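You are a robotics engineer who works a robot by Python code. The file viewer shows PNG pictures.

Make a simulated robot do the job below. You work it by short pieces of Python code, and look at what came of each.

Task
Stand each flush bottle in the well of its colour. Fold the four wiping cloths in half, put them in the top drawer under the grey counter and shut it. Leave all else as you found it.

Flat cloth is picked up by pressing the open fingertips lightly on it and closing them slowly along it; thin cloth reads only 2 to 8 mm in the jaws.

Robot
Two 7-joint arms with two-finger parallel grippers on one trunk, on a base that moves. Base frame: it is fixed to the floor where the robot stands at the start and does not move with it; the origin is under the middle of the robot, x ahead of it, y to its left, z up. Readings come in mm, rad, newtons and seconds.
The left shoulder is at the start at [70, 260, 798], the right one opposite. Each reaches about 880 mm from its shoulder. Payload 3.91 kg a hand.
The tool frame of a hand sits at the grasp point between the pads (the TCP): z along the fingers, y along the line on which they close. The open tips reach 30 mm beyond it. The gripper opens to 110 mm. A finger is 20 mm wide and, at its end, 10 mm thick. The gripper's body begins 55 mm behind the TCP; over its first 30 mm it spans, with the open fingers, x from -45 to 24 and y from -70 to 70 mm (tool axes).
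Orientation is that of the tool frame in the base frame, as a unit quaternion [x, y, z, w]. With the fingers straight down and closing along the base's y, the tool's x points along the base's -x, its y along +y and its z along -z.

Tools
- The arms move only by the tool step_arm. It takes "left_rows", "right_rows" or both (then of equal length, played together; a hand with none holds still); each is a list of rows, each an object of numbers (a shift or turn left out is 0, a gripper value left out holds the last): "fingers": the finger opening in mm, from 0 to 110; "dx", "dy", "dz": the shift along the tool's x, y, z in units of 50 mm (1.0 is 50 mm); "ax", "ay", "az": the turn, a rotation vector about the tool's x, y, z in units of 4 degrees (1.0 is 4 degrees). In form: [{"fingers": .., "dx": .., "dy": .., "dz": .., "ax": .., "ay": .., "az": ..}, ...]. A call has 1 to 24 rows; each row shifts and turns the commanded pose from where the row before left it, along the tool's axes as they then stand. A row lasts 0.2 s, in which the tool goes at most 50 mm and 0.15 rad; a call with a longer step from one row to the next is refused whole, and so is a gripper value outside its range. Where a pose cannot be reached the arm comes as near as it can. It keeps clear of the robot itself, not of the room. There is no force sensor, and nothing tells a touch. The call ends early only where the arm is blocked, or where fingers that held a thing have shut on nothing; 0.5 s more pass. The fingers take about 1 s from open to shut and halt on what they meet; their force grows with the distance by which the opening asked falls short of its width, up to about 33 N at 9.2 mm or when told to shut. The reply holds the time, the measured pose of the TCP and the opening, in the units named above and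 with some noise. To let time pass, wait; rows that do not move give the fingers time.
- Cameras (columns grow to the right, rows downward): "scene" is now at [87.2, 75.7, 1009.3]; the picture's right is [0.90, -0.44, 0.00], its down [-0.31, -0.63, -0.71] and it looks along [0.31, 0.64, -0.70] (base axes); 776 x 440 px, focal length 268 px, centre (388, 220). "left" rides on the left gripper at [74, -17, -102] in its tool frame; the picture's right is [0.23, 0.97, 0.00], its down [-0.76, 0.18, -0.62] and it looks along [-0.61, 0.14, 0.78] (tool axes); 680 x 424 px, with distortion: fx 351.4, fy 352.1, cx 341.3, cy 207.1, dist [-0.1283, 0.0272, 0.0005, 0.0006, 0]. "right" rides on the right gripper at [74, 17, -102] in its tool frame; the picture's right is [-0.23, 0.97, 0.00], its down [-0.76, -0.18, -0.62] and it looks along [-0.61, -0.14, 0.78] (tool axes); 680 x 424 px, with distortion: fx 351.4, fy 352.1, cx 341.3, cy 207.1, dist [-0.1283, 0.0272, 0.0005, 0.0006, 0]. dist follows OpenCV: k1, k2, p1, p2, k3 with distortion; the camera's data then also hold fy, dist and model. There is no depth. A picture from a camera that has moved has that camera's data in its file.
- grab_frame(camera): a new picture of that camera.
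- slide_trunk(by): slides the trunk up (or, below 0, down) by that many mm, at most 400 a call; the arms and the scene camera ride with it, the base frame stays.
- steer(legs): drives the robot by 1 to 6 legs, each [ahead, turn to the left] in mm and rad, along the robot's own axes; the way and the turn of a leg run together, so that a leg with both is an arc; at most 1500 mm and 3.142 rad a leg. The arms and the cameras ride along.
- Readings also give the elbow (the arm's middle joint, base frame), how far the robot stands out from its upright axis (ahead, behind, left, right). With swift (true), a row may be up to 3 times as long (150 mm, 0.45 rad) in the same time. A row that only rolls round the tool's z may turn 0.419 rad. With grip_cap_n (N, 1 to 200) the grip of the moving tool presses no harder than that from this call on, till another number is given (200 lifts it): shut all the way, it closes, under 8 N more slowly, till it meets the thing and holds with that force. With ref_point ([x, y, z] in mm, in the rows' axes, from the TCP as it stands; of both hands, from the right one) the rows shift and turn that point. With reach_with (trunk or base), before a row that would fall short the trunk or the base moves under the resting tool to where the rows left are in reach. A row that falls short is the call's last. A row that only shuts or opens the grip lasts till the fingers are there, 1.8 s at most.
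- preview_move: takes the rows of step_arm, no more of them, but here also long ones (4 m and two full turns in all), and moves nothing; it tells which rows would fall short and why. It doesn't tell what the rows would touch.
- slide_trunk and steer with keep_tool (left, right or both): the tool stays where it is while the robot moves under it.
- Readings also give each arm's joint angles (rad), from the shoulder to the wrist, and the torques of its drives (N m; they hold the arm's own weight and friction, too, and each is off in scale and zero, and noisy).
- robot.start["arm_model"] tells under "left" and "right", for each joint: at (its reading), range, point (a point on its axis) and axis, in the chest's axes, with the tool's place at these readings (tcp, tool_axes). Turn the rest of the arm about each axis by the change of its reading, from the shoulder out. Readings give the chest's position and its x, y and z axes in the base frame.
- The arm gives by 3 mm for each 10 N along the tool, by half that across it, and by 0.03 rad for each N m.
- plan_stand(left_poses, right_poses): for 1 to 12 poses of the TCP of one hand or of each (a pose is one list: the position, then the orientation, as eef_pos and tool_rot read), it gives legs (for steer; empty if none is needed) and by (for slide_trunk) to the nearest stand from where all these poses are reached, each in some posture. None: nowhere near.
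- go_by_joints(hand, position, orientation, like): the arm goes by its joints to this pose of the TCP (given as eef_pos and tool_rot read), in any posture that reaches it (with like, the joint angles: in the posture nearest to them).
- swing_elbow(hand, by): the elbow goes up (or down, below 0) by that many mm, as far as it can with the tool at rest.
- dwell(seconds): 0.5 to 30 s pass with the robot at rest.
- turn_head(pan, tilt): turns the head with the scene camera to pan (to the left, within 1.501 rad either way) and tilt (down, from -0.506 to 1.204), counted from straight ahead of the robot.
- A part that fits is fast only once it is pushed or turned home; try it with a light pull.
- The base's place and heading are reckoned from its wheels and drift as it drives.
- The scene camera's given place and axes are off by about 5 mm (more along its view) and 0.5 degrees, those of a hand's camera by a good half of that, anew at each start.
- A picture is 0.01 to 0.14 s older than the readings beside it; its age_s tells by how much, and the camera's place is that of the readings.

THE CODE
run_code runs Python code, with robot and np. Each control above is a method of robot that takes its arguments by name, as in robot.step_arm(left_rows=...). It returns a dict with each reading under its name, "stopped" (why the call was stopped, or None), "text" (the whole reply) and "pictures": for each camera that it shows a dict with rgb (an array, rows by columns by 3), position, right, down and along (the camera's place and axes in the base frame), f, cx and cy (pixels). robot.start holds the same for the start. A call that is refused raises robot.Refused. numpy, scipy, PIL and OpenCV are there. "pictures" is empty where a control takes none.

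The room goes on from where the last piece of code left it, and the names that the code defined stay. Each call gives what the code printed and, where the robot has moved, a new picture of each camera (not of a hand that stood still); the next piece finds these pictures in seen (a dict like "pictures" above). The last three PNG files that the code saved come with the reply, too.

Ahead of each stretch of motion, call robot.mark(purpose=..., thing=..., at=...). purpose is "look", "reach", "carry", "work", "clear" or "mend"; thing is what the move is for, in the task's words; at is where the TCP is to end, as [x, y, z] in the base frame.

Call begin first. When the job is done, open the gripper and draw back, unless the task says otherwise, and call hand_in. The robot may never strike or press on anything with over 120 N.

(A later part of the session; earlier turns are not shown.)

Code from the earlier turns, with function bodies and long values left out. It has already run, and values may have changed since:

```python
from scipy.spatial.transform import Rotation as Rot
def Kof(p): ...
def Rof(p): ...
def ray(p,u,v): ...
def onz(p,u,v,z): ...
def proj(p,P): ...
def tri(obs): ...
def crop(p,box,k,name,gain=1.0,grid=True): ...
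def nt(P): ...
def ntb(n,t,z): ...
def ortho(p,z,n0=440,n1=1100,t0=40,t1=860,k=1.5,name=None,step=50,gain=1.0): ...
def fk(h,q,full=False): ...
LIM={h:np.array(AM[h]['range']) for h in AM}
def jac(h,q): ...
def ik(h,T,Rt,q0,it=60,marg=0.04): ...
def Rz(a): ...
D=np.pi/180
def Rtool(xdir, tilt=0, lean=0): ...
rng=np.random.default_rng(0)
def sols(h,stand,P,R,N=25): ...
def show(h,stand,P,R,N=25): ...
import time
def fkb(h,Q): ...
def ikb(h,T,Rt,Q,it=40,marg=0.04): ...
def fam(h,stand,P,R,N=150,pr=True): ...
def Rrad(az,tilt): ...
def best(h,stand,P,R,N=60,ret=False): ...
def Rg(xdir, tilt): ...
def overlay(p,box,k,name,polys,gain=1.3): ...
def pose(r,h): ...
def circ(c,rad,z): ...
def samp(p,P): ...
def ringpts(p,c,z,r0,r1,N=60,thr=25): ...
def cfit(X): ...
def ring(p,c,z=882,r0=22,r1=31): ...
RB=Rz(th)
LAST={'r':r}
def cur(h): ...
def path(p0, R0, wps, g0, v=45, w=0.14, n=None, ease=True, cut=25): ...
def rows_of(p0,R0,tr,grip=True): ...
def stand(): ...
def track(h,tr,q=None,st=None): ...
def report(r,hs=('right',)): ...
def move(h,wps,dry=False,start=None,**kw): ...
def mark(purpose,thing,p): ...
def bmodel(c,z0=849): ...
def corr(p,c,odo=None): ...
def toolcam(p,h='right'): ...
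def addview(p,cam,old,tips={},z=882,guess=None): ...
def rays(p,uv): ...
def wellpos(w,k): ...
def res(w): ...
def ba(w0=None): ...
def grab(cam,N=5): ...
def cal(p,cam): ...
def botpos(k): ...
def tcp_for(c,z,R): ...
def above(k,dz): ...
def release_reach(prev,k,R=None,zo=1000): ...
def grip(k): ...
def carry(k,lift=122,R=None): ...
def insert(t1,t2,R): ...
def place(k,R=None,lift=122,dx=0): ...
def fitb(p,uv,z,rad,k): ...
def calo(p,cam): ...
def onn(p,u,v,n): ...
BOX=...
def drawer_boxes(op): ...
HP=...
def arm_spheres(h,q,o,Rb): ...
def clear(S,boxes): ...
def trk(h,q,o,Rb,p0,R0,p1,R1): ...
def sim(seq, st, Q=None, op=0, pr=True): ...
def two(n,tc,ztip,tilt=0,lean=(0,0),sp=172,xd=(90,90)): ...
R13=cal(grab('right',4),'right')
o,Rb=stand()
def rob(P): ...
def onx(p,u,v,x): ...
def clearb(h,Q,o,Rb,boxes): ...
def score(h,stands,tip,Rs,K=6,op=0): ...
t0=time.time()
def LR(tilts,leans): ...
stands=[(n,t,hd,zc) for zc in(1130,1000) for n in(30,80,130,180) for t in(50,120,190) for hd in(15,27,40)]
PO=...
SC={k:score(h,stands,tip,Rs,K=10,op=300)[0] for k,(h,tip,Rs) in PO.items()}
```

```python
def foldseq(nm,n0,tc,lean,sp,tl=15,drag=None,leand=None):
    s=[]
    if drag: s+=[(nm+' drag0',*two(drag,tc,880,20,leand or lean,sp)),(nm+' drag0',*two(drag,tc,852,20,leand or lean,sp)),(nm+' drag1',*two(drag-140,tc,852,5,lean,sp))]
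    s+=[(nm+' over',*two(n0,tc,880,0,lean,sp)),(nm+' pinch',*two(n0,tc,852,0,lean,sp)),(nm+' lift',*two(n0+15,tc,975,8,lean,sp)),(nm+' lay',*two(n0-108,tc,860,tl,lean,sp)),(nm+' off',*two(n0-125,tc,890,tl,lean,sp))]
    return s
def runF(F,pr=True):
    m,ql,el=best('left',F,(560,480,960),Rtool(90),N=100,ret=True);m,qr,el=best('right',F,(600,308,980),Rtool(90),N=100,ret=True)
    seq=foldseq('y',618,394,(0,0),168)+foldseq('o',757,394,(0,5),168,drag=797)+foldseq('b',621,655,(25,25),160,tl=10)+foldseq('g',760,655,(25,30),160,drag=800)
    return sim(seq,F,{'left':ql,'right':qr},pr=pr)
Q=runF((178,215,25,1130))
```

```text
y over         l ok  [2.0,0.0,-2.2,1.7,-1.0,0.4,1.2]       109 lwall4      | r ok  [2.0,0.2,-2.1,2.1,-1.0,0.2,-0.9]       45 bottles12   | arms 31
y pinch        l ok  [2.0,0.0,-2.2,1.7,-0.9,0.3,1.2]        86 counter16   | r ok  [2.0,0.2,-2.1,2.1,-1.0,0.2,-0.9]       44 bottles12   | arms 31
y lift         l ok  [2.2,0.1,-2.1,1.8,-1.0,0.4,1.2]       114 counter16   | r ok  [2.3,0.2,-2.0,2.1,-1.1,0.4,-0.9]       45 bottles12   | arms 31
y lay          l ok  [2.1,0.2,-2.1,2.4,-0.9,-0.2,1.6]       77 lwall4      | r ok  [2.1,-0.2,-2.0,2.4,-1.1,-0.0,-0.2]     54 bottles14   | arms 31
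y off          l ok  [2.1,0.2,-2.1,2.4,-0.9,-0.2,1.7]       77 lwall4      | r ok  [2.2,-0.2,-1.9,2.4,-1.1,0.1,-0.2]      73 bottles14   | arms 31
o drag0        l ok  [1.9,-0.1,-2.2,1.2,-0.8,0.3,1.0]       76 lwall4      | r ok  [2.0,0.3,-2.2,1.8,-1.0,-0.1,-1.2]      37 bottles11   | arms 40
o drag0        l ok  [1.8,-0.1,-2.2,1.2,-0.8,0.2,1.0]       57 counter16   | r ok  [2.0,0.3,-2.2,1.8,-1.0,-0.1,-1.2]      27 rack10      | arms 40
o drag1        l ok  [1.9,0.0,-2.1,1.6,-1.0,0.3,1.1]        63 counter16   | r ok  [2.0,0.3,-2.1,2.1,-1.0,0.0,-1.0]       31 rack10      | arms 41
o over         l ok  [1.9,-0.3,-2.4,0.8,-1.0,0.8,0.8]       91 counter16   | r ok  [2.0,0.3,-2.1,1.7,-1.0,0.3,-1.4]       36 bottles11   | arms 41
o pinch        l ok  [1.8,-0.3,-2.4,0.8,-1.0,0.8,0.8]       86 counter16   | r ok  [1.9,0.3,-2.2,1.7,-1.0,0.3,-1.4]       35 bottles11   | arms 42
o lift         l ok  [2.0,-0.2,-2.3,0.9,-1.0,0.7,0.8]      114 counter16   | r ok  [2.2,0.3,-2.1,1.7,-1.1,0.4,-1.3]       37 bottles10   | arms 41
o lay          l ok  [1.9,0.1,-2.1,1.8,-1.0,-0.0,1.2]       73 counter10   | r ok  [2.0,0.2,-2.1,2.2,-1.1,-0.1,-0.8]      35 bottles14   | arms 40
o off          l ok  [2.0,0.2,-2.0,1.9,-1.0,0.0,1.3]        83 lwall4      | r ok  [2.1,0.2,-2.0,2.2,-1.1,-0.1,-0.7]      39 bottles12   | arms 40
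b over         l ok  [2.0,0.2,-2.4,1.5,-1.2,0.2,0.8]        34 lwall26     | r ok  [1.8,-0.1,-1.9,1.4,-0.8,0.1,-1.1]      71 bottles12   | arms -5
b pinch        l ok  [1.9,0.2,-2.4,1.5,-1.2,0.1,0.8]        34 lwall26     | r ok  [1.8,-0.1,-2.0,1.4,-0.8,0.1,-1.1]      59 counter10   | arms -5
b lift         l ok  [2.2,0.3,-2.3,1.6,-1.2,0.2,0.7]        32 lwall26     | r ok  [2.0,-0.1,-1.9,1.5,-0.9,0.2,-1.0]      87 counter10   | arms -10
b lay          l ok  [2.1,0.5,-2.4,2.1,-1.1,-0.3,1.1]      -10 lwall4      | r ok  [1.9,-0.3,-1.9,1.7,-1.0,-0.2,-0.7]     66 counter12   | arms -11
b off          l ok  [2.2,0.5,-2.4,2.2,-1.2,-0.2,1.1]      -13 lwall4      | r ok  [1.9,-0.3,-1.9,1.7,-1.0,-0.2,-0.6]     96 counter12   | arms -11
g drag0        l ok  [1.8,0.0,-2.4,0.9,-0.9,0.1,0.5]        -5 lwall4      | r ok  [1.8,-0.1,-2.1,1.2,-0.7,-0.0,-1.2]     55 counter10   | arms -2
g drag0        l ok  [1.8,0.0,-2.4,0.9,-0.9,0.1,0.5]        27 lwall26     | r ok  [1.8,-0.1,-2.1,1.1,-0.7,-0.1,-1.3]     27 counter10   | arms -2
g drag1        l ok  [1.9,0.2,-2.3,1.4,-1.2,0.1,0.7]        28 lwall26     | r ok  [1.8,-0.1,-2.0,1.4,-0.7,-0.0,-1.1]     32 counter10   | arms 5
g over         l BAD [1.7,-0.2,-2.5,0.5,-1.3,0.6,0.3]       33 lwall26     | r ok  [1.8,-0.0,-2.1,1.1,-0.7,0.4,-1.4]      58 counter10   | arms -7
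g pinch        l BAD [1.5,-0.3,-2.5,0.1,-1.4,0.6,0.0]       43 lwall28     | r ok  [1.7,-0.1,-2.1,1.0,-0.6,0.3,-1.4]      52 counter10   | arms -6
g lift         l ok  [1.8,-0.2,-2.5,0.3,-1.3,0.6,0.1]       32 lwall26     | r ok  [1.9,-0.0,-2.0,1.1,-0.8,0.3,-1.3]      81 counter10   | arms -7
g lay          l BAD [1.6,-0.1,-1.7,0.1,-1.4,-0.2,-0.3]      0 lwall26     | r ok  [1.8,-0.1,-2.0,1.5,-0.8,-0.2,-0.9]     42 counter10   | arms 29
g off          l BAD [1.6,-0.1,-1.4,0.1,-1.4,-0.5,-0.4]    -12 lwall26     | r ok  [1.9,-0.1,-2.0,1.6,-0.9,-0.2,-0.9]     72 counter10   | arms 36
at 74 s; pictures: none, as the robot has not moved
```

```python
def layseq(nm,nc,tc=394,sp=168,tl=18,lean=(0,0)): return [(nm+' plant',*two(nc+135,tc,975,tl,lean,sp)),(nm+' lay',*two(nc+15,tc,860,tl,lean,sp)),(nm+' off',*two(nc-5,tc,895,tl,lean,sp))]
def pinseq(nm,n0,tc,lean,sp=168): return [(nm+' over',*two(n0,tc,885,0,lean,sp)),(nm+' pinch',*two(n0,tc,852,0,lean,sp)),(nm+' lift',*two(n0,tc,975,0,lean,sp))]
def dragseq(nm,n0,n1,tc,lean,sp=168): return [(nm+' drag0',*two(n0,tc,885,22,lean,sp)),(nm+' drag0',*two(n0,tc,852,22,lean,sp)),(nm+' drag1',*two(n1,tc,852,0,lean,sp))]
F=(178,180,26,1147)
m,ql,el=best('left',F,(560,480,960),Rtool(90),N=100,ret=True);m,qr,el=best('right',F,(600,308,980),Rtool(90),N=100,ret=True);print(np.round(ql,2).tolist())
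seq=pinseq('y',618,394,(0,0))+layseq('y',490)+dragseq('o',797,650,394,(0,0))+pinseq('o',750,394,(0,0))+layseq('o',700,tl=25)+pinseq('b',621,655,(20,22))+layseq('b',660)+dragseq('g',800,560,655,(20,22))+pinseq('g',660,655,(20,22))+layseq('g',618)
Q=sim(seq,F,{'left':ql,'right':qr})
B=(90,140,22,1147)
def drop(nm,tl=28): return [(nm+' out',*two(385,412,900,tl)),(nm+' down',*two(385,412,720,tl)),(nm+' plant',*two(450,412,600,tl)),(nm+' lay',*two(335,412,490,tl)),(nm+' up',*two(340,412,720,tl)),(nm+' up',*two(385,412,900,10))]
print();Q2=sim(pinseq('y',497,394,(0,0))+drop('y')+pinseq('o',707,394,(0,0))+drop('o'),B,Q,op=350)
```

```text
[2.12, 0.2, -2.11, 1.94, -1.0, 0.36, 1.24]
y over         l ok  [2.0,0.1,-2.2,1.7,-1.0,0.4,1.1]       119 counter16   | r ok  [2.0,0.1,-2.1,2.0,-0.9,0.3,-0.9]       46 bottles12   | arms 31
y pinch        l ok  [1.9,0.1,-2.2,1.7,-0.9,0.3,1.1]        86 counter16   | r ok  [2.0,0.1,-2.2,2.0,-0.9,0.2,-0.9]       44 bottles12   | arms 31
y lift         l ok  [2.2,0.1,-2.1,1.7,-1.0,0.5,1.1]       117 counter16   | r ok  [2.2,0.2,-2.1,2.0,-1.0,0.5,-0.9]       46 bottles12   | arms 31
y plant        l ok  [2.2,0.2,-2.1,1.9,-0.9,0.1,1.3]       102 lwall4      | r ok  [2.3,0.0,-2.1,2.1,-1.1,0.2,-0.7]      105 bottles10   | arms 31
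y lay          l ok  [2.0,0.3,-2.2,2.4,-0.9,-0.4,1.5]       73 lwall4      | r ok  [2.1,-0.3,-2.0,2.3,-1.1,-0.0,-0.2]     61 bottles14   | arms 31
y off          l ok  [2.1,0.3,-2.1,2.5,-0.9,-0.3,1.6]       74 lwall4      | r ok  [2.2,-0.3,-1.9,2.3,-1.1,0.1,-0.1]      72 bottles14   | arms 31
o drag0        l ok  [1.9,-0.1,-2.2,1.2,-0.8,0.2,0.9]       75 lwall4      | r ok  [2.0,0.1,-2.4,1.7,-1.0,0.0,-1.2]       44 bottles10   | arms 31
o drag0        l ok  [1.8,-0.1,-2.2,1.2,-0.8,0.2,0.9]       54 counter16   | r ok  [2.0,0.1,-2.4,1.7,-0.9,-0.0,-1.2]      31 rack10      | arms 31
o drag1        l ok  [1.9,0.0,-2.2,1.5,-1.0,0.4,1.0]        62 counter16   | r ok  [2.0,0.1,-2.2,1.9,-0.9,0.2,-1.0]       37 rack10      | arms 31
o over         l ok  [1.8,-0.3,-2.4,0.8,-1.0,0.8,0.7]       97 counter16   | r ok  [2.0,0.2,-2.3,1.6,-0.9,0.4,-1.3]       44 bottles12   | arms 18
o pinch        l ok  [1.8,-0.3,-2.4,0.8,-1.0,0.7,0.7]       86 counter16   | r ok  [1.9,0.1,-2.3,1.5,-0.9,0.4,-1.3]       44 bottles10   | arms 19
o lift         l ok  [2.0,-0.3,-2.4,0.8,-1.1,1.0,0.7]      117 counter16   | r ok  [2.2,0.2,-2.3,1.5,-1.0,0.6,-1.3]       46 bottles10   | arms 10
o plant        l ok  [1.9,-0.1,-2.1,1.0,-0.9,0.3,0.8]      171 counter16   | r ok  [2.2,0.1,-2.4,1.6,-1.0,0.2,-1.3]       79 bottles10   | arms 31
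o lay          l ok  [1.8,0.1,-2.1,1.6,-0.9,-0.1,1.0]       56 counter10   | r ok  [2.0,-0.0,-2.3,1.9,-1.0,-0.1,-0.8]     33 rack10      | arms 31
o off          l ok  [1.9,0.2,-2.0,1.8,-0.9,-0.1,1.1]       74 counter10   | r ok  [2.1,-0.0,-2.3,2.0,-1.1,-0.1,-0.8]     44 bottles11   | arms 31
b over         l ok  [2.0,0.3,-2.4,1.4,-1.1,0.2,0.6]        17 lwall26     | r ok  [1.9,-0.2,-2.1,1.3,-0.7,0.3,-1.0]      77 bottles10   | arms 10
b pinch        l ok  [1.9,0.3,-2.4,1.4,-1.1,0.2,0.6]        17 lwall26     | r ok  [1.8,-0.2,-2.1,1.2,-0.7,0.2,-1.1]      63 counter10   | arms 10
b lift         l ok  [2.1,0.3,-2.4,1.4,-1.2,0.3,0.5]        17 lwall26     | r ok  [2.0,-0.2,-2.0,1.3,-0.8,0.4,-1.0]      94 counter10   | arms 10
b plant        l ok  [2.0,-0.1,-2.1,1.0,-1.0,0.4,0.8]       43 lwall26     | r ok  [2.2,0.1,-2.3,1.6,-1.0,0.3,-1.2]       89 bottles10   | arms 31
b lay          l ok  [1.8,0.2,-2.0,1.7,-1.0,-0.1,1.1]       68 counter10   | r ok  [2.0,-0.0,-2.3,2.0,-1.0,-0.0,-0.8]     41 rack10      | arms 31
b off          l ok  [1.9,0.2,-2.0,1.8,-1.0,-0.0,1.1]       86 counter10   | r ok  [2.1,-0.0,-2.2,2.0,-1.0,0.0,-0.7]      44 bottles12   | arms 31
g drag0        l ok  [1.8,0.1,-2.3,0.8,-0.9,0.2,0.4]        10 lwall26     | r ok  [1.8,-0.3,-2.3,0.9,-0.7,0.2,-1.2]      66 counter10   | arms 2
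g drag0        l ok  [1.7,0.1,-2.4,0.8,-0.8,0.2,0.4]        10 lwall26     | r ok  [1.7,-0.3,-2.3,0.8,-0.7,0.2,-1.2]      33 counter10   | arms 2
g drag1        l ok  [1.9,0.4,-2.3,1.6,-1.2,0.0,0.7]        12 lwall26     | r ok  [1.8,-0.3,-2.0,1.4,-0.8,0.1,-0.9]      38 counter10   | arms 10
g over         l ok  [1.9,0.2,-2.3,1.1,-1.2,0.3,0.5]        17 lwall26     | r ok  [1.8,-0.2,-2.1,1.1,-0.7,0.3,-1.1]      74 counter10   | arms 10
g pinch        l ok  [1.8,0.2,-2.4,1.1,-1.2,0.2,0.5]        17 lwall26     | r ok  [1.8,-0.2,-2.1,1.1,-0.7,0.3,-1.2]      63 counter10   | arms 10
g lift         l ok  [2.0,0.2,-2.3,1.1,-1.3,0.4,0.4]        17 lwall26     | r ok  [2.0,-0.2,-2.0,1.1,-0.8,0.5,-1.1]      94 counter10   | arms 10
g plant        l ok  [2.0,0.0,-1.9,1.3,-1.1,0.2,0.9]        47 lwall26     | r ok  [2.2,0.1,-2.2,1.8,-1.1,0.2,-1.1]       89 bottles10   | arms 31
g lay          l ok  [1.8,0.2,-2.0,1.9,-1.1,-0.2,1.2]       68 counter10   | r ok  [2.0,-0.1,-2.2,2.1,-1.1,-0.1,-0.7]     44 bottles12   | arms 31
g off          l ok  [1.9,0.3,-1.9,2.0,-1.1,-0.1,1.2]       70 lwall4      | r ok  [2.1,-0.1,-2.1,2.1,-1.1,0.0,-0.6]      44 bottles12   | arms 31

y over         l ok  [1.9,0.4,-2.0,1.9,-1.2,0.2,1.1]       101 lwall4      | r ok  [2.0,-0.1,-2.0,1.8,-1.0,0.3,-0.9]      36 bottles14   | arms 31
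y pinch        l ok  [1.8,0.4,-2.0,1.8,-1.2,0.2,1.1]        86 counter18   | r ok  [1.9,-0.1,-2.1,1.8,-1.0,0.2,-0.9]      48 bottles14   | arms 31
y lift         l ok  [2.1,0.4,-1.9,1.9,-1.3,0.4,1.1]       101 lwall4      | r ok  [2.2,-0.0,-2.0,1.8,-1.0,0.5,-0.9]      50 bottles14   | arms 31
y out          l BAD [2.2,0.5,-2.5,2.5,-0.6,-0.5,1.2]       62 lwall4      | r BAD [2.0,-0.4,-1.7,2.1,-1.4,0.0,-0.3]     119 bottles14   | arms 55
y down         l ok  [1.6,0.6,-2.5,2.3,-0.4,-1.0,0.8]       21 lwall4      | r BAD [1.4,-0.4,-2.1,1.8,-1.4,-0.5,-0.5]     20 counter14   | arms 41
y plant        l ok  [1.3,0.5,-2.4,1.9,-0.2,-0.8,0.6]       24 lwall4      | r mid [1.1,-0.4,-2.2,1.3,-1.4,-0.7,-0.8]     24 counter15   | arms 34
y lay          l ok  [0.9,0.6,-2.5,1.7,0.4,-0.8,0.1]        10 dL26        | r ok  [0.6,-0.4,-2.0,0.9,-1.1,-1.2,-1.4]     21 counter4    | arms 34
y up           l ok  [1.5,0.7,-2.5,2.4,-0.2,-1.1,0.6]       -1 lwall4      | r BAD [0.6,0.1,-1.7,1.9,0.3,-2.0,-2.9]       23 counter5    | arms 102
y up           l mid [2.3,0.4,-2.5,2.4,-0.7,-0.1,1.3]       28 lwall4      | r BAD [0.1,-0.3,-0.7,2.1,-0.7,-2.0,-3.0]     20 counter20   | arms 73
o over         l BAD [1.9,-0.2,-2.5,0.9,-0.8,0.9,0.9]      113 lwall4      | r BAD [1.2,-0.4,0.3,0.7,-1.1,-2.0,-3.0]     -20 counter10   | arms -18
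o pinch        l BAD [1.6,-0.3,-2.5,0.2,-1.3,1.0,0.3]       84 counter16   | r BAD [1.0,-0.4,0.3,0.8,-1.2,-2.0,-3.0]       1 bottles5    | arms -34
o lift         l BAD [1.9,-0.2,-2.5,0.7,-1.0,1.1,0.7]      115 counter16   | r BAD [1.6,-0.2,0.4,0.1,-1.4,-2.0,-2.7]      26 bottles5    | arms -6
o out          l BAD [2.2,0.5,-2.5,2.5,-0.6,-0.5,1.2]       37 lwall4      | r BAD [1.5,-0.4,0.3,0.1,-1.4,-2.0,-2.6]     115 counter16   | arms 157
o down         l ok  [1.6,0.6,-2.5,2.3,-0.4,-1.0,0.8]       21 lwall4      | r BAD [0.1,-0.4,-0.5,1.8,-1.4,-2.0,-2.5]    -16 counter16   | arms 23
o plant        l ok  [1.3,0.5,-2.4,1.9,-0.2,-0.8,0.6]       24 lwall4      | r ok  [0.4,-0.2,-1.0,1.3,-1.4,-1.8,-1.9]     -5 counter7    | arms 34
o lay          l ok  [0.9,0.6,-2.5,1.7,0.4,-0.8,0.1]        10 dL26        | r ok  [0.5,-0.3,-1.8,1.0,-0.9,-1.4,-1.7]     15 counter4    | arms 34
o up           l ok  [1.5,0.7,-2.5,2.4,-0.2,-1.1,0.6]       -1 lwall4      | r BAD [0.6,0.1,-1.7,1.9,0.3,-2.0,-2.9]       23 counter5    | arms 102
o up           l mid [2.3,0.4,-2.5,2.4,-0.7,-0.1,1.3]       28 lwall4      | r BAD [0.1,-0.3,-0.7,2.1,-0.7,-2.0,-3.0]     20 counter20   | arms 73
at 74 s; pictures: none, as the robot has not moved
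```

```python
def Rtb(tilt,lean,xd=90):
    N=len(tilt);return Rot.from_rotvec(np.c_[lean*D,np.zeros((N,2))]).as_matrix()@Rot.from_rotvec(np.c_[np.zeros(N),-tilt*D,np.zeros(N)]).as_matrix()@Rtool(xd)
def evalB(X,npick,op=360,pr=False):
    # X: n,t,hd,zc, tilt_out,tilt_plant,tilt_lay, leanL,leanR, nplant, tc
    N=len(X);o=X[:,[0,1,3]];Rb=Rot.from_euler('z',X[:,2:3]*D).as_matrix();z=np.zeros(N);one=np.ones(N)
    boxes={**BOX,**drawer_boxes(op)};tot=np.full(N,9.);det={}
    for h,s_,le in(('left',1,X[:,7]),('right',-1,X[:,8])):
        W=[(560*one,394*one,900*one,z,z),(npick*one,394*one,852*one,z,z),(npick*one,394*one,975*one,z,z),(385*one,X[:,10],930*one,X[:,4],le),(385*one,X[:,10],740*one,X[:,5],le),(X[:,9],X[:,10],600*one,X[:,5],le),(X[:,9]-115,X[:,10],490*one,X[:,6],le),(X[:,9]-110,X[:,10],740*one,X[:,5],le),(385*one,X[:,10],930*one,X[:,4],le),(497*one,394*one,890*one,z,z)]
        Q=np.tile(ql if h=='left' else qr,(N,1));prev=None
        for wi,w in enumerate(W):
            w=np.array(w)
            for f in ([1] if prev is None else np.linspace(0,1,5)[1:]):
                x=w if prev is None else prev+f*(w-prev);R=Rtb(x[3],x[4]);T=np.c_[x[0],x[1]+s_*84,x[2]]-30*R[:,:,2]
                Q,ok,_=ikb(h,np.einsum('nji,nj->ni',Rb,T-o),Rb.transpose(0,2,1)@R,Q,it=10 if prev is None else 5,marg=0.03)
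                if f in(0.5,1):
                    m=np.minimum(Q-LIM[h][:,0],LIM[h][:,1]-Q);m[:,3]=np.minimum(m[:,3],Q[:,3]-0.3);m=m.min(1);c=clearb(h,Q,o,Rb,boxes)
                    sc=np.where(ok,np.minimum(0.4+m/0.2,c/25),-3);tot=np.minimum(tot,sc)
                    if pr and f==1: print(h,wi,ok[0],np.round(Q[0],1).tolist(),'%.2f %.0f'%(m[0],c[0]))
            prev=w
    return tot
lo=np.array([-40,40,10,1000,-10,0,0,-15,-10,400,395.]);hi=np.array([130,240,42,1250,20,35,35,20,25,470,430.])
def cem(npick,it=7,N=400):
    mu=(lo+hi)/2;sd=(hi-lo)/3
    for i in range(it):
        X=np.clip(mu+sd*rng.normal(size=(N,len(mu))),lo,hi);X[0]=mu;s_=evalB(X,npick);e=np.argsort(-s_)[:30];mu=X[e].mean(0);sd=X[e].std(0)*1.2+0.01*(hi-lo)
    print(npick,round(s_[e[0]],2),X[e[0]],'mu',mu);return X[e[0]]
t0=time.time();XB={k:cem(k) for k in(560,625,700)};print(time.time()-t0)
```

```text
560 0.92 [ -17.7  157.1   20.8 1104.2   -5.3   10.3    6.6    5.4   10.9  417.7  430. ] mu [  -2.   173.4   23.2 1115.1   -3.4   10.5    4.2    3.7    8.5  419.9  414.8]
625 0.55 [  75.7  204.4   16.3 1250.    -6.4   12.8    0.     5.1   14.4  414.3  430. ] mu [  38.7  198.2   19.5 1221.     0.8    8.7    6.2    5.7    4.8  410.8  412.6]
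700 -0.1 [  91.8  171.5   15.1 1198.     0.9    3.    15.5   -2.    13.6  416.1  418.3] mu [  80.6  127.1   29.  1144.3    5.1   14.4   13.8   -0.9    6.7  424.5  413. ]
39.083869218826294
at 74 s; pictures: none, as the robot has not moved
```

```python
F=(178,195,25,1147);G=(178,195,82.7,1147)
m,ql,el=best('left',F,(560,500,985),Rtool(90),N=150,ret=True);print(m,np.round(ql,2).tolist(),el)
q0=np.array(LAST['r']['left_joint angles']);qr0=np.array(LAST['r']['right_joint angles'])
oG=np.array([178,195,1147.]);RbG=Rz(82.7*D)
def armd(A,B): return (np.linalg.norm(A[:,None,:3]-B[None,:,:3],axis=2)-A[:,None,3]-B[None,:,3]).min()
for s_ in np.linspace(0,1,7):
    q=q0+s_*(ql-q0);A=arm_spheres('left',q,oG,RbG);print(RbG@fk('left',q)[0]+oG,clear(A,BOX),round(armd(A,arm_spheres('right',qr0,oG,RbG))))
for hd in(82.7,70,55,40,25):
    print(hd,clear(arm_spheres('left',ql,oG,Rz(hd*D)),BOX),clear(arm_spheres('right',qr0,oG,Rz(hd*D)),BOX))
for hd in(30,45,60,82.7):
    o_=np.array([165,93,1147.]);print(hd,clear(arm_spheres('left',q0,o_,Rz(hd*D)),BOX),clear(arm_spheres('right',qr0,o_,Rz(hd*D)),BOX))
```

```text
0.45472662065394553 [2.18, 0.23, -2.11, 1.95, -1.0, 0.41, 1.24] [ 392.5  649.1 1348.1]
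[-201.3  539.6 1092.5] (185, 'pole15') 331
[-200.   554.5 1045.3] (159, 'pole15') 331
[-135.6  590.3 1002.9] (135, 'pole8') 331
[-29.  620.6 988. ] (96, 'lwall15') 242
[ 75.7 626.1 986.5] (69, 'lwall8') 149
[133.6 630.9 976.9] (69, 'lwall8') 77
[124.3 680.9 985. ] (49, 'lwall29') 70
82.7 (49, 'lwall29') (107, 'lwall28')
70 (35, 'lwall29') (141, 'lwall26')
55 (44, 'lwall4') (185, 'bottles0')
40 (51, 'lwall4') (166, 'bottles14')
25 (91, 'lwall4') (119, 'bottles14')
30 (115, 'lwall4') (118, 'bottles20')
45 (132, 'lwall15') (136, 'bottles14')
60 (180, 'lwall15') (208, 'bottles0')
82.7 (268, 'pole15') (184, 'bottles0')
at 74 s; pictures: none, as the robot has not moved
```

```python
m,ql,el=best('left',F,(545,490,990),Rtool(90),N=150,ret=True)
mark('reach','wiping cloths',(545,490,990))
r=robot.steer(legs=[[0,53.3*D],[103,0]]);report(r,('left','right'));o,Rb=stand();print(o,np.degrees(np.arctan2(Rb[1,0],Rb[0,0])),r['stands out'])
T,Rt=fk('left',ql);Pw=RB@(Rb@T+o);Rw=RB@Rb@Rt
r=robot.go_by_joints(hand='left',position=Pw.tolist(),orientation=Rot.from_matrix(Rw).as_quat().tolist(),like=ql.tolist());report(r,('left','right'))
```

```text
left t=77.8 [-197.8  542.6 1093.1] grip 109.9 q [0.04, 2.18, 0.38, 2.45, -1.28, 0.68, 2.66] elbow [-367.1  359.3 1375. ]
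right t=77.8 [ 299.5  598.5 1020.9] grip 44.8 q [2.13, 0.19, -1.79, 2.06, -1.2, 0.44, 0.13] elbow [ 530.5  544.7 1344. ]
[ 179.   195.1 1147.6] 82.24968080740095 [520.0, 280.0, 640.0, 370.0]
Traceback (most recent call last):
  File "code47", line 6, in <module>
    r=robot.go_by_joints(hand='left',position=Pw.tolist(),orientation=Rot.from_matrix(Rw).as_quat().tolist(),like=ql.tolist());report(r,('left','right'))
Refused: it found no way there; nothing moved
at 78 s; pictures: scene, right, left
```

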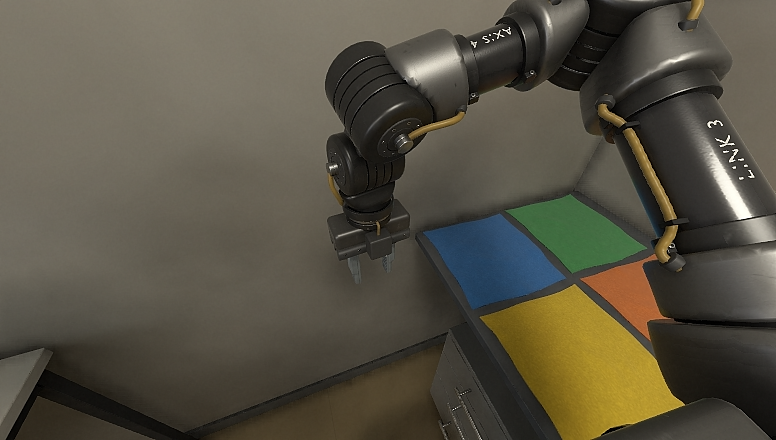

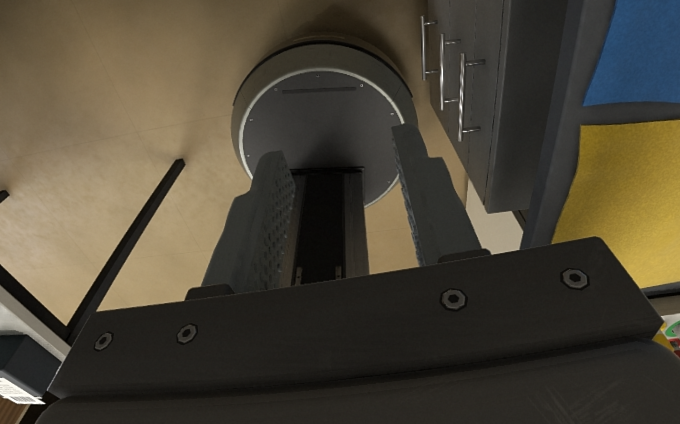

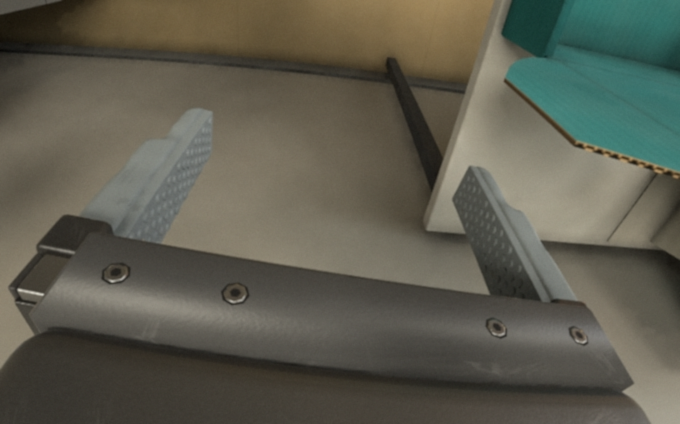

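```python
Lg=cal(grab('left',3),'left');Rg_=cal(grab('right',3),'right');Sg=cal(grab('scene',3),'scene')
X,e=tri([(Lg,425,230),(Sg,53,351)]);print('table corner',nt(X),e);zt=X[2]
print('leg foot L',nt(onz(Lg,391,60,0)),'leg foot R',nt(onz(Rg_,182,160,0)),nt(onz(Rg_,5,192,0)))
print('table edge',nt(onz(Lg,497,2,zt)),nt(onz(Lg,640,248,zt)))
for z in(zt,zt+100,zt+200): print(z,[nt(onz(Lg,*q,z)) for q in[(504,76),(575,143),(503,35),(550,55)]])
print('base',[round(float(np.linalg.norm(nt(onz(Rg_,*q,60))[:2]-o[:2]))) for q in[(325,40),(250,72),(395,72)]])
o,Rb=stand()
print([rob(onz(Rg_,*q,250))[:2] for q in[(322,69),(240,140),(291,171),(362,168)]])
crop(Rg_,(0,0,680,424),2,'a.png',1.6)
```

```text
table corner [-367.6  833.   766.1] [5.7, 5.7]
leg foot L [-393.6  774.8    0. ] leg foot R [-402.5  121.9    0. ] [-1306.6   137.8     0. ]
table edge [-372.4  495.9  766.1] [-809.6  852.9  766.1]
766.1149655897982 [array([-409.3,  577.4,  766.1]), array([-551.9,  656.1,  766.1]), array([-391.2,  529.8,  766.1]), array([-459.2,  543.6,  766.1])]
866.1149655897982 [array([-358.6,  550.9,  866.1]), array([-468. ,  611.3,  866.1]), array([-344.7,  514.4,  866.1]), array([-396.9,  524.9,  866.1])]
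966.1149655897982 [array([-307.9,  524.4,  966.1]), array([-384.2,  566.5,  966.1]), array([-298.3,  499. ,  966.1]), array([-334.6,  506.3,  966.1])]
base [258, 286, 265]
[array([230.6,  -7.5]), array([ 46.4, 235.9]), array([-62.6, 105.4]), array([ -60.9, -103.5])]
at 78 s; pictures: a.png
```

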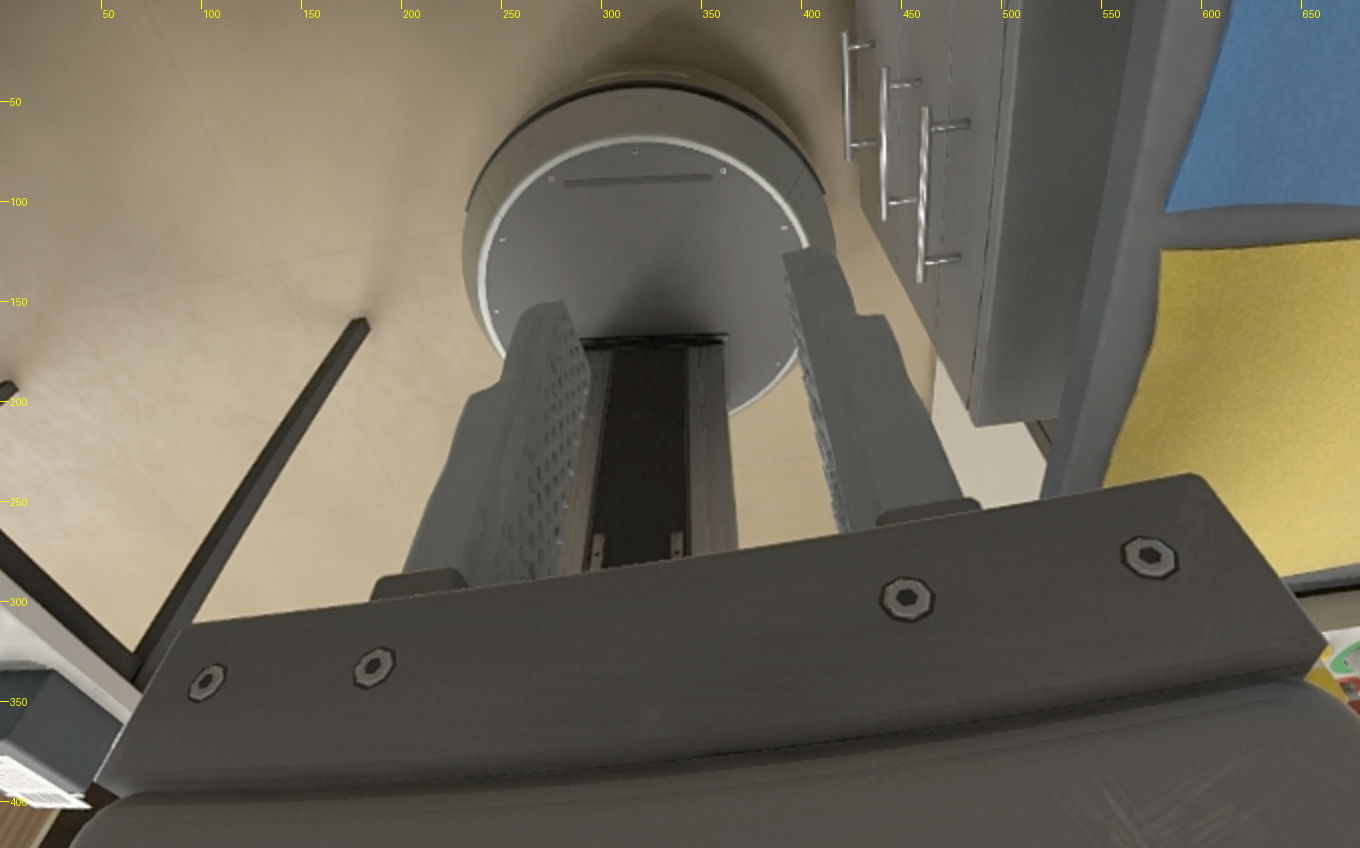

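```python
BOX['table']=((-1400,85,0),(-365,815,770));BOX['box']=((-900,85,770),(-340,700,1000))
o,Rb=stand();q0=np.array(LAST['r']['left_joint angles']);qr0=np.array(LAST['r']['right_joint angles'])
done=False
for P,xd in [((520,540,1000),90),((490,560,1020),100),((450,590,1040),110)]:
    m,q1,el=best('left',F,P,Rtool(xd),N=150,ret=True)
    cs=[clear(arm_spheres('left',q0+s_*(q1-q0),o,Rb),BOX) for s_ in np.linspace(0,1,9)]
    print(P,np.round(q1,2).tolist(),el,min(cs))
    if min(cs)[0]<30: continue
    T,Rt=fk('left',q1);Pw=RB@(Rb@T+o);Rw=RB@Rb@Rt
    robot.mark(purpose='reach',thing='wiping cloths',at=Pw.tolist())
    try:
        r=robot.go_by_joints(hand='left',position=Pw.tolist(),orientation=Rot.from_matrix(Rw).as_quat().tolist(),like=q1.tolist());report(r,('left','right'));done=True;break
    except robot.Refused as e: print('refused',e)
```

```text
(520, 540, 1000) [2.24, 0.38, -2.13, 2.08, -1.03, 0.41, 1.21] [ 349.5  687.6 1359.2] (39, 'box4')
refused it found no way there; nothing moved
(490, 560, 1020) [2.27, 0.49, -2.07, 2.16, -1.11, 0.43, 1.36] [ 316.   714.2 1360.8] (50, 'box4')
refused it found no way there; nothing moved
(450, 590, 1040) [2.33, 0.63, -2.02, 2.26, -1.21, 0.47, 1.49] [ 267.7  744.8 1358.4] (64, 'box4')
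refused it found no way there; nothing moved
at 78 s; pictures: scene
```

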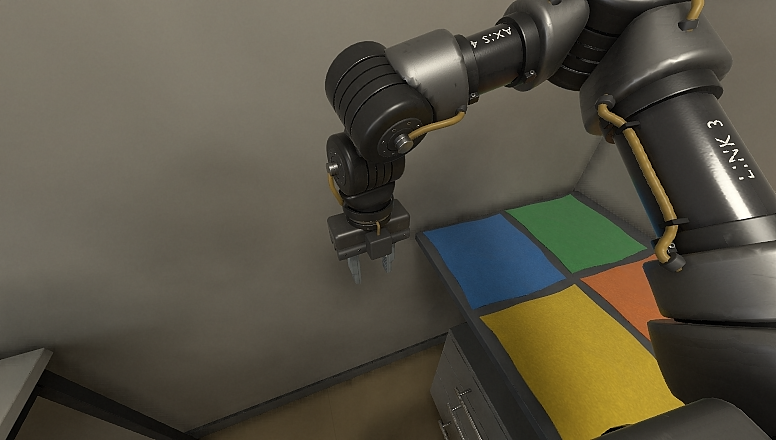

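```python
robot.mark(purpose='look',thing='box on the table beside the left elbow',at=LAST['r']['left_eef_pos'])
r=robot.turn_head(pan=1.3,tilt=0.45);LAST['r']=r
Sh=cal(grab('scene',3),'scene');crop(Sh,(0,0,776,440),2,'a.png',1.4)
```

```text
at 80 s; pictures: scene, a.png
```

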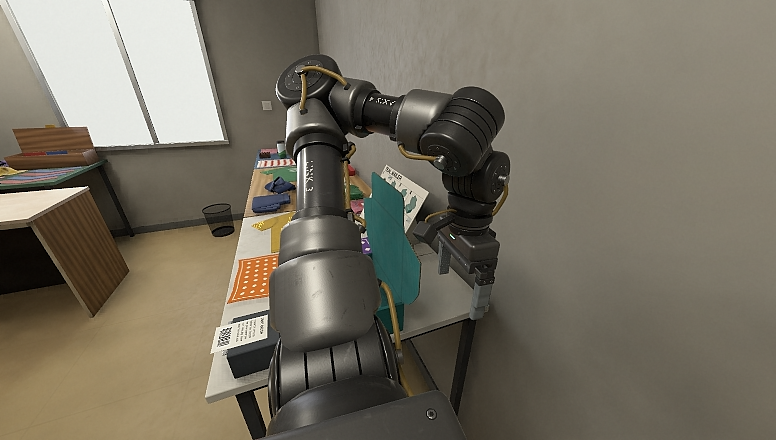

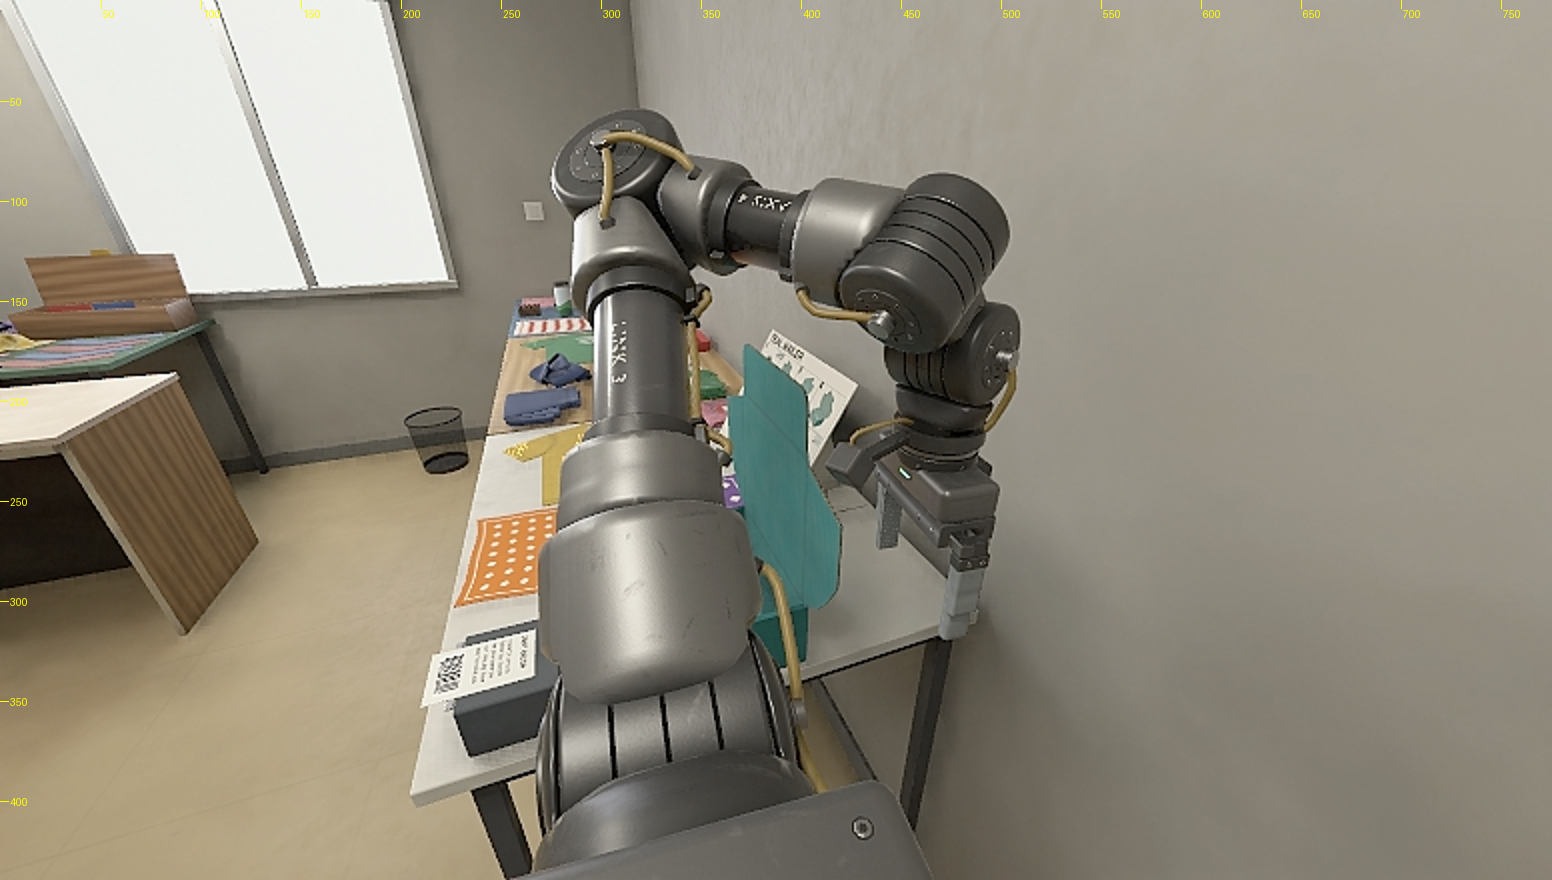

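```python
def ont(p,u,v,t):
    o_,d=ray(p,u,v);o_=RB.T@o_;d=RB.T@d;return o_+d*(t-o_[1])/d[1]
for a,b in[((504,76),(411,303)),((575,143),(420,268)),((550,55),(403,330))]:
    X,e=tri([(Lg,*a),(Sh,*b)]);print(nt(X),e)
for t_ in(530,560): print(t_,[ont(Sh,*q,t_) for q in[(373,172),(403,195),(403,232),(403,300)]])
print(nt(onz(Sh,205,398,766)),nt(onz(Sh,212,352,860)),nt(onz(Sh,235,377,766)))
o,Rb=stand()
m,q1,el=best('left',F,(520,540,1000),Rtool(90),N=150,ret=True)
for s_ in np.linspace(0,1,9):
    q=q0+s_*(q1-q0);T,Rt,P,A=fk('left',q,True);print(Rb@T+o,(Rb@Rt)[:,2],'elbow',Rb@P[3]+o,'w',Rb@P[4]+o)
```

```text
[-327.3  529.2  933. ] [4.8, 4.8]
[-322.4  536.2 1037.6] [2.4, 2.4]
[-495.5  572.   672.9] [22.3, 22.3]
530 [array([-591.8,  530. , 1184.3]), array([-399.7,  530. , 1182.5]), array([-393.9,  530. , 1092.7]), array([-381.4,  530. ,  897.3])]
560 [array([-675.3,  560. , 1159.4]), array([-460. ,  560. , 1157.3]), array([-453.5,  560. , 1056.7]), array([-439.4,  560. ,  837.8])]
[-399.5   48.9  766. ] [-434.1   81.   860. ] [-428.3  106.9  766. ]
[-197.4  543.2 1092.7] [-0. -0. -1.] elbow [-367.1  359.8 1375.2] w [-180.5  497.6 1343. ]
[-204.3  547.4 1059.8] [ 0.3  0.  -1. ] elbow [-417.9  331.9 1294.1] w [-250.4  495.2 1306.3]
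[-176.1  565.  1024.2] [ 0.5  0.  -0.9] elbow [-441.   346.6 1208. ] w [-283.7  514.2 1252.4]
[-118.2  589.3 1000.1] [ 0.7 -0.  -0.8] elbow [-435.5  399.6 1140.8] w [-272.7  555.4 1204.5]
[-44.4 608.1 991.4] [ 0.7 -0.1 -0.7] elbow [-403.9  475.5 1111.1] w [-221.5  604.6 1180.9]
[ 26.9 615.1 990.8] [ 0.7 -0.2 -0.7] elbow [-352.   552.7 1126.7] w [-144.   642.8 1185.4]
[ 77.3 617.3 988.6] [ 0.5 -0.3 -0.8] elbow [-286.7  609.5 1183.6] w [ -58.9  658.3 1207.8]
[ 94.4 631.4 985.6] [ 0.3 -0.2 -0.9] elbow [-214.9  629.8 1267.8] w [  15.7  653.5 1234.7]
[  74.1  670.3 1000.5] [ 0. -0. -1.] elbow [-142.3  606.8 1359.7] w [  67.7  640.2 1261.7]
at 80 s; pictures: none, as the robot has not moved
```

```python
BOX['box']=((-800,85,770),(-340,600,930));BOX['lid']=((-750,505,770),(-385,575,1190));BOX['flap']=((-400,505,900),(-312,560,1100))
m,ql,el=best('left',F,(545,490,990),Rtool(90),N=150,ret=True)
o2=o+[0,0,200];print([clear(arm_spheres('left',q0+s_*(ql-q0),o2,Rb),BOX) for s_ in np.linspace(0,1,9)])
T,Rt=fk('left',ql);robot.mark(purpose='reach',thing='wiping cloths',at=(RB@(Rb@T+o2)).tolist())
r=robot.slide_trunk(by=200);LAST['r']=r;o,Rb=stand()
Pw=RB@(Rb@T+o);Rw=RB@Rb@Rt
r=robot.go_by_joints(hand='left',position=Pw.tolist(),orientation=Rot.from_matrix(Rw).as_quat().tolist(),like=ql.tolist());report(r,('left','right'))
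```

```text
[(185, 'pole15'), (139, 'lid20'), (126, 'lid21'), (93, 'lid4'), (37, 'lid4'), (67, 'lid4'), (76, 'lwall8'), (84, 'lwall8'), (65, 'lwall29')]
Traceback (most recent call last):
  File "code52", line 8, in <module>
    r=robot.go_by_joints(hand='left',position=Pw.tolist(),orientation=Rot.from_matrix(Rw).as_quat().tolist(),like=ql.tolist());report(r,('left','right'))
Refused: it found no way there; nothing moved
at 83 s; pictures: scene, right, left
```

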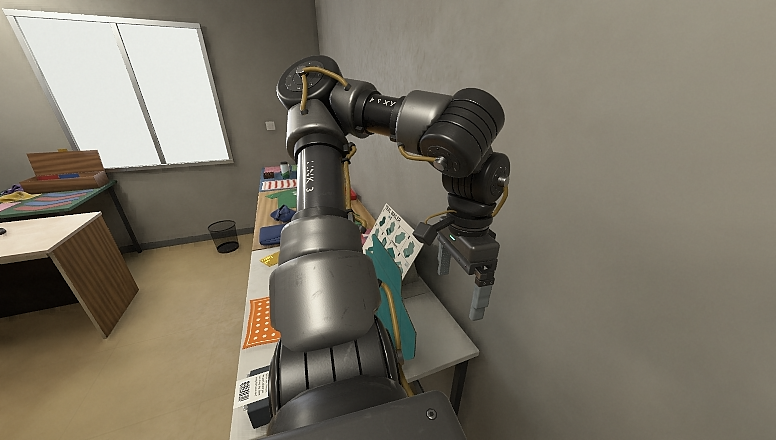

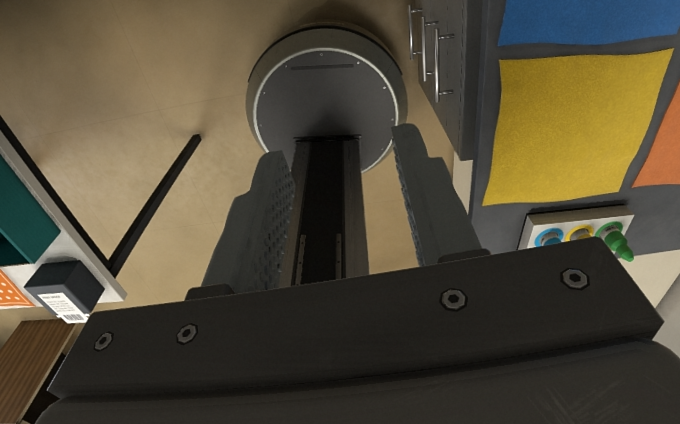

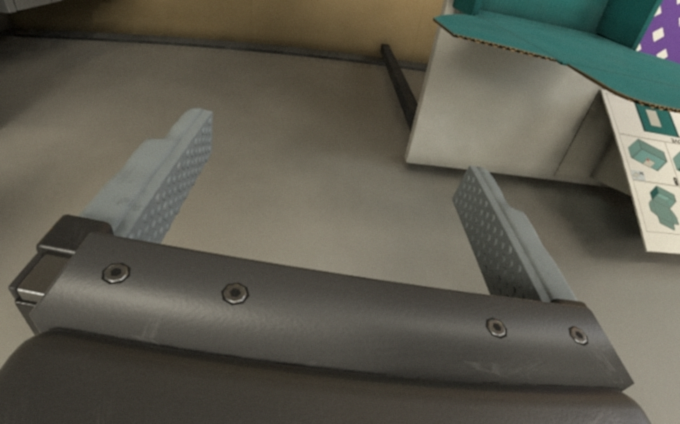

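```python
Sh2=cal(grab('scene',3),'scene');Lg2=cal(grab('left',3),'left')
for nm,ob in[('lid far top',[(Sh,373,172),(Sh2,374,235)]),('flap tip',[(Lg,504,76),(Lg2,433,19)]),('flap top',[(Lg,575,143),(Lg2,500,50)]),('lid near top',[(Sh,403,195),(Sh2,401,275)])]:
    X,e=tri(ob);print(nm,nt(X),e)
q0=np.array(LAST['r']['left_joint angles'])
for qm in [np.array([1.3,1.2,-1.1,2.2,-1.15,0.5,1.9]),q0+0.4*(ql-q0)]:
    cs=[clear(arm_spheres('left',q0+s_*(qm-q0),o,Rb),BOX) for s_ in np.linspace(0,1,9)]
    T,Rt=fk('left',qm);Pw=RB@(Rb@T+o);Rw=RB@Rb@Rt;print(np.round(qm,2).tolist(),Rb@T+o,(Rb@Rt)[:,2],min(cs))
    robot.mark(purpose='reach',thing='wiping cloths',at=Pw.tolist())
    try:
        r=robot.go_by_joints(hand='left',position=Pw.tolist(),orientation=Rot.from_matrix(Rw).as_quat().tolist(),like=qm.tolist());report(r,('left','right'));break
    except robot.Refused as e: print('refused',e)
```

```text
lid far top [-590.7  529.2 1184.7] [0.4, 0.4]
flap tip [-299.9  521.4  980.9] [1.0, 1.0]
flap top [-380.7  553.4  978.1] [10.0, 10.0]
lid near top [-361.   511.4 1198.5] [0.6, 0.6]
[1.3, 1.2, -1.1, 2.2, -1.15, 0.5, 1.9] [ -28.5  626.3 1175.1] [ 0.7 -0.2 -0.7] (56, 'lid4')
left t=85.8 [ -28.3  626.7 1174.7] grip 109.9 q [1.32, 1.2, -1.13, 2.2, -1.14, 0.5, 1.9] elbow [-386.8  505.6 1321. ]
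right t=85.8 [ 299.5  599.4 1220.5] grip 44.8 q [2.14, 0.18, -1.8, 2.06, -1.2, 0.44, 0.13] elbow [ 529.2  544.1 1544. ]
at 86 s; pictures: scene, left
```

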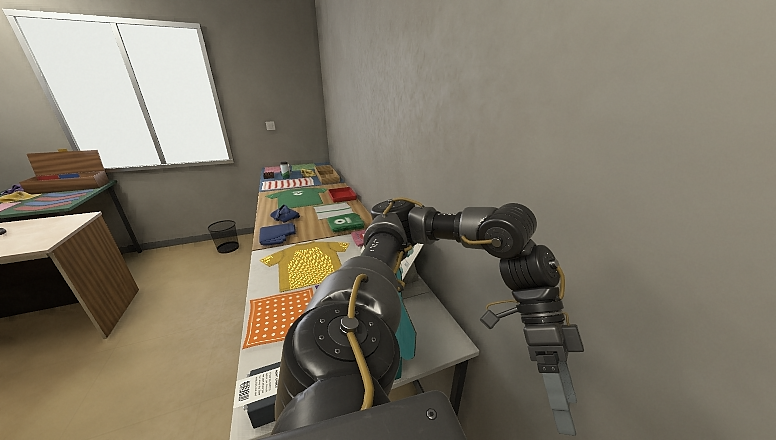

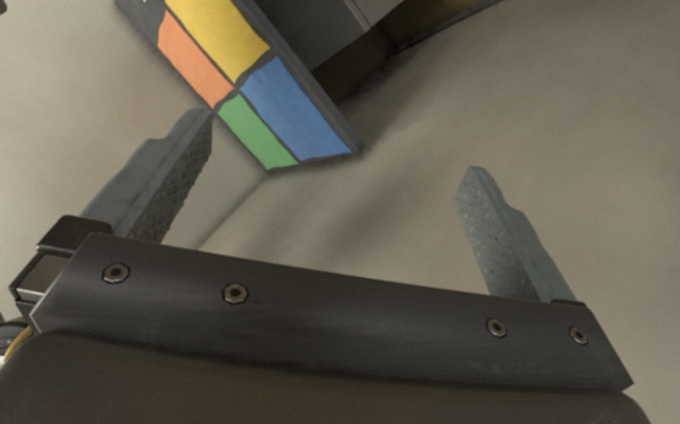

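```python
BOX['lid']=((-750,500,770),(-350,575,1200))
q0=np.array(LAST['r']['left_joint angles']);qr0=np.array(LAST['r']['right_joint angles'])
cs=[clear(arm_spheres('left',q0+s_*(ql-q0),o,Rb),BOX) for s_ in np.linspace(0,1,9)];print(cs)
T,Rt=fk('left',ql);Pw=RB@(Rb@T+o);Rw=RB@Rb@Rt
assert min(cs)[0]>30
robot.mark(purpose='reach',thing='wiping cloths',at=Pw.tolist())
r=robot.go_by_joints(hand='left',position=Pw.tolist(),orientation=Rot.from_matrix(Rw).as_quat().tolist(),like=ql.tolist());report(r,('left','right'))
q1=np.array(r['left_joint angles'])
print([clear(arm_spheres('left',q1,o,Rz(hd*D)),BOX) for hd in(82,70,60,50,40,25)])
```

```text
[(49, 'lid4'), (57, 'lid4'), (73, 'lwall8'), (69, 'lwall8'), (70, 'lwall8'), (73, 'lwall8'), (79, 'lwall8'), (74, 'lwall29'), (64, 'lwall29')]
left t=88.5 [ 128.9  664.7 1190.7] grip 109.9 q [2.18, 0.25, -2.06, 2.01, -1.03, 0.4, 1.29] elbow [ -92.1  621.8 1550. ]
right t=88.5 [ 299.3  599.5 1220.4] grip 44.8 q [2.13, 0.18, -1.8, 2.06, -1.2, 0.43, 0.13] elbow [ 529.5  545.  1544. ]
[(63, 'lwall29'), (51, 'lwall29'), (47, 'lwall4'), (39, 'lwall4'), (46, 'lwall4'), (85, 'lwall4')]
at 88 s; pictures: scene, left
```

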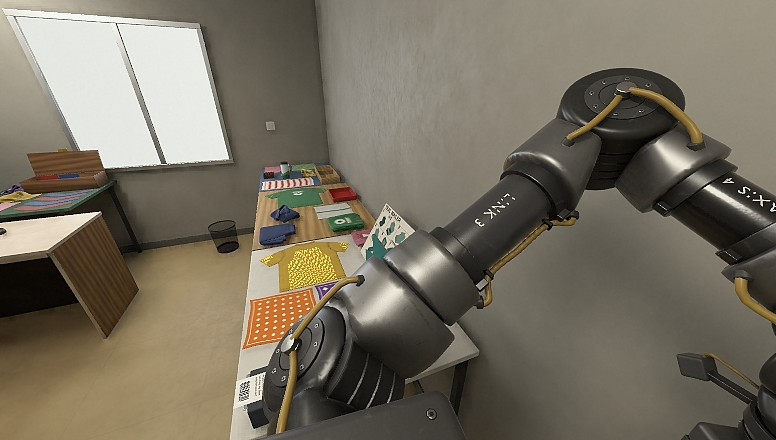

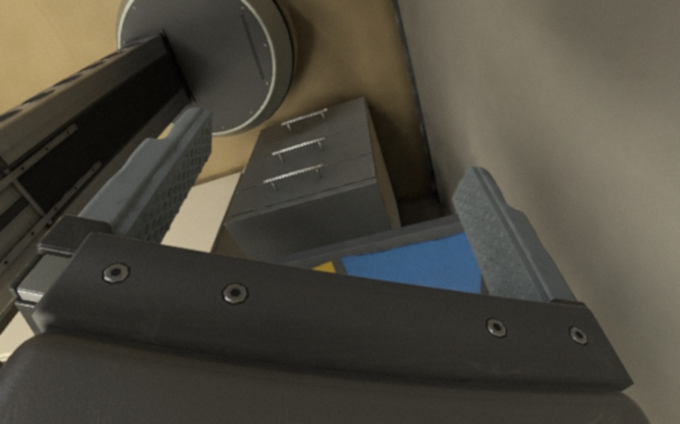

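```python
Lh=cal(grab('left',3),'left');crop(Lh,(340,0,500,220),4,'a.png',1.8)
ww=[nt(onz(Lh,*q,0)) for q in[(393,10),(415,120)]];print(ww)
assert min(w[1] for w in ww)>780
mark('reach','yellow wiping cloth',(545,490,990))
r=robot.steer(legs=[[0,-57.2*D]]);LAST['r']=r
r=robot.slide_trunk(by=-200);LAST['r']=r
r=robot.turn_head(pan=0.05,tilt=0.85);report(r,('left','right'));o,Rb=stand();print(o,np.degrees(np.arctan2(Rb[1,0],Rb[0,0])))
Sa=cal(grab('scene',4),'scene');La=cal(grab('left',4),'left');Ra=cal(grab('right',4),'right')
ortho(Sa,851,name='b.png')
```

```text
[array([288.9, 796.4,   0. ]), array([708.1, 773.9,   0. ])]
Traceback (most recent call last):
  File "code55", line 4, in <module>
    assert min(w[1] for w in ww)>780
           ^^^^^^^^^^^^^^^^^^^^^^^^^
AssertionError
at 88 s; pictures: a.png
```

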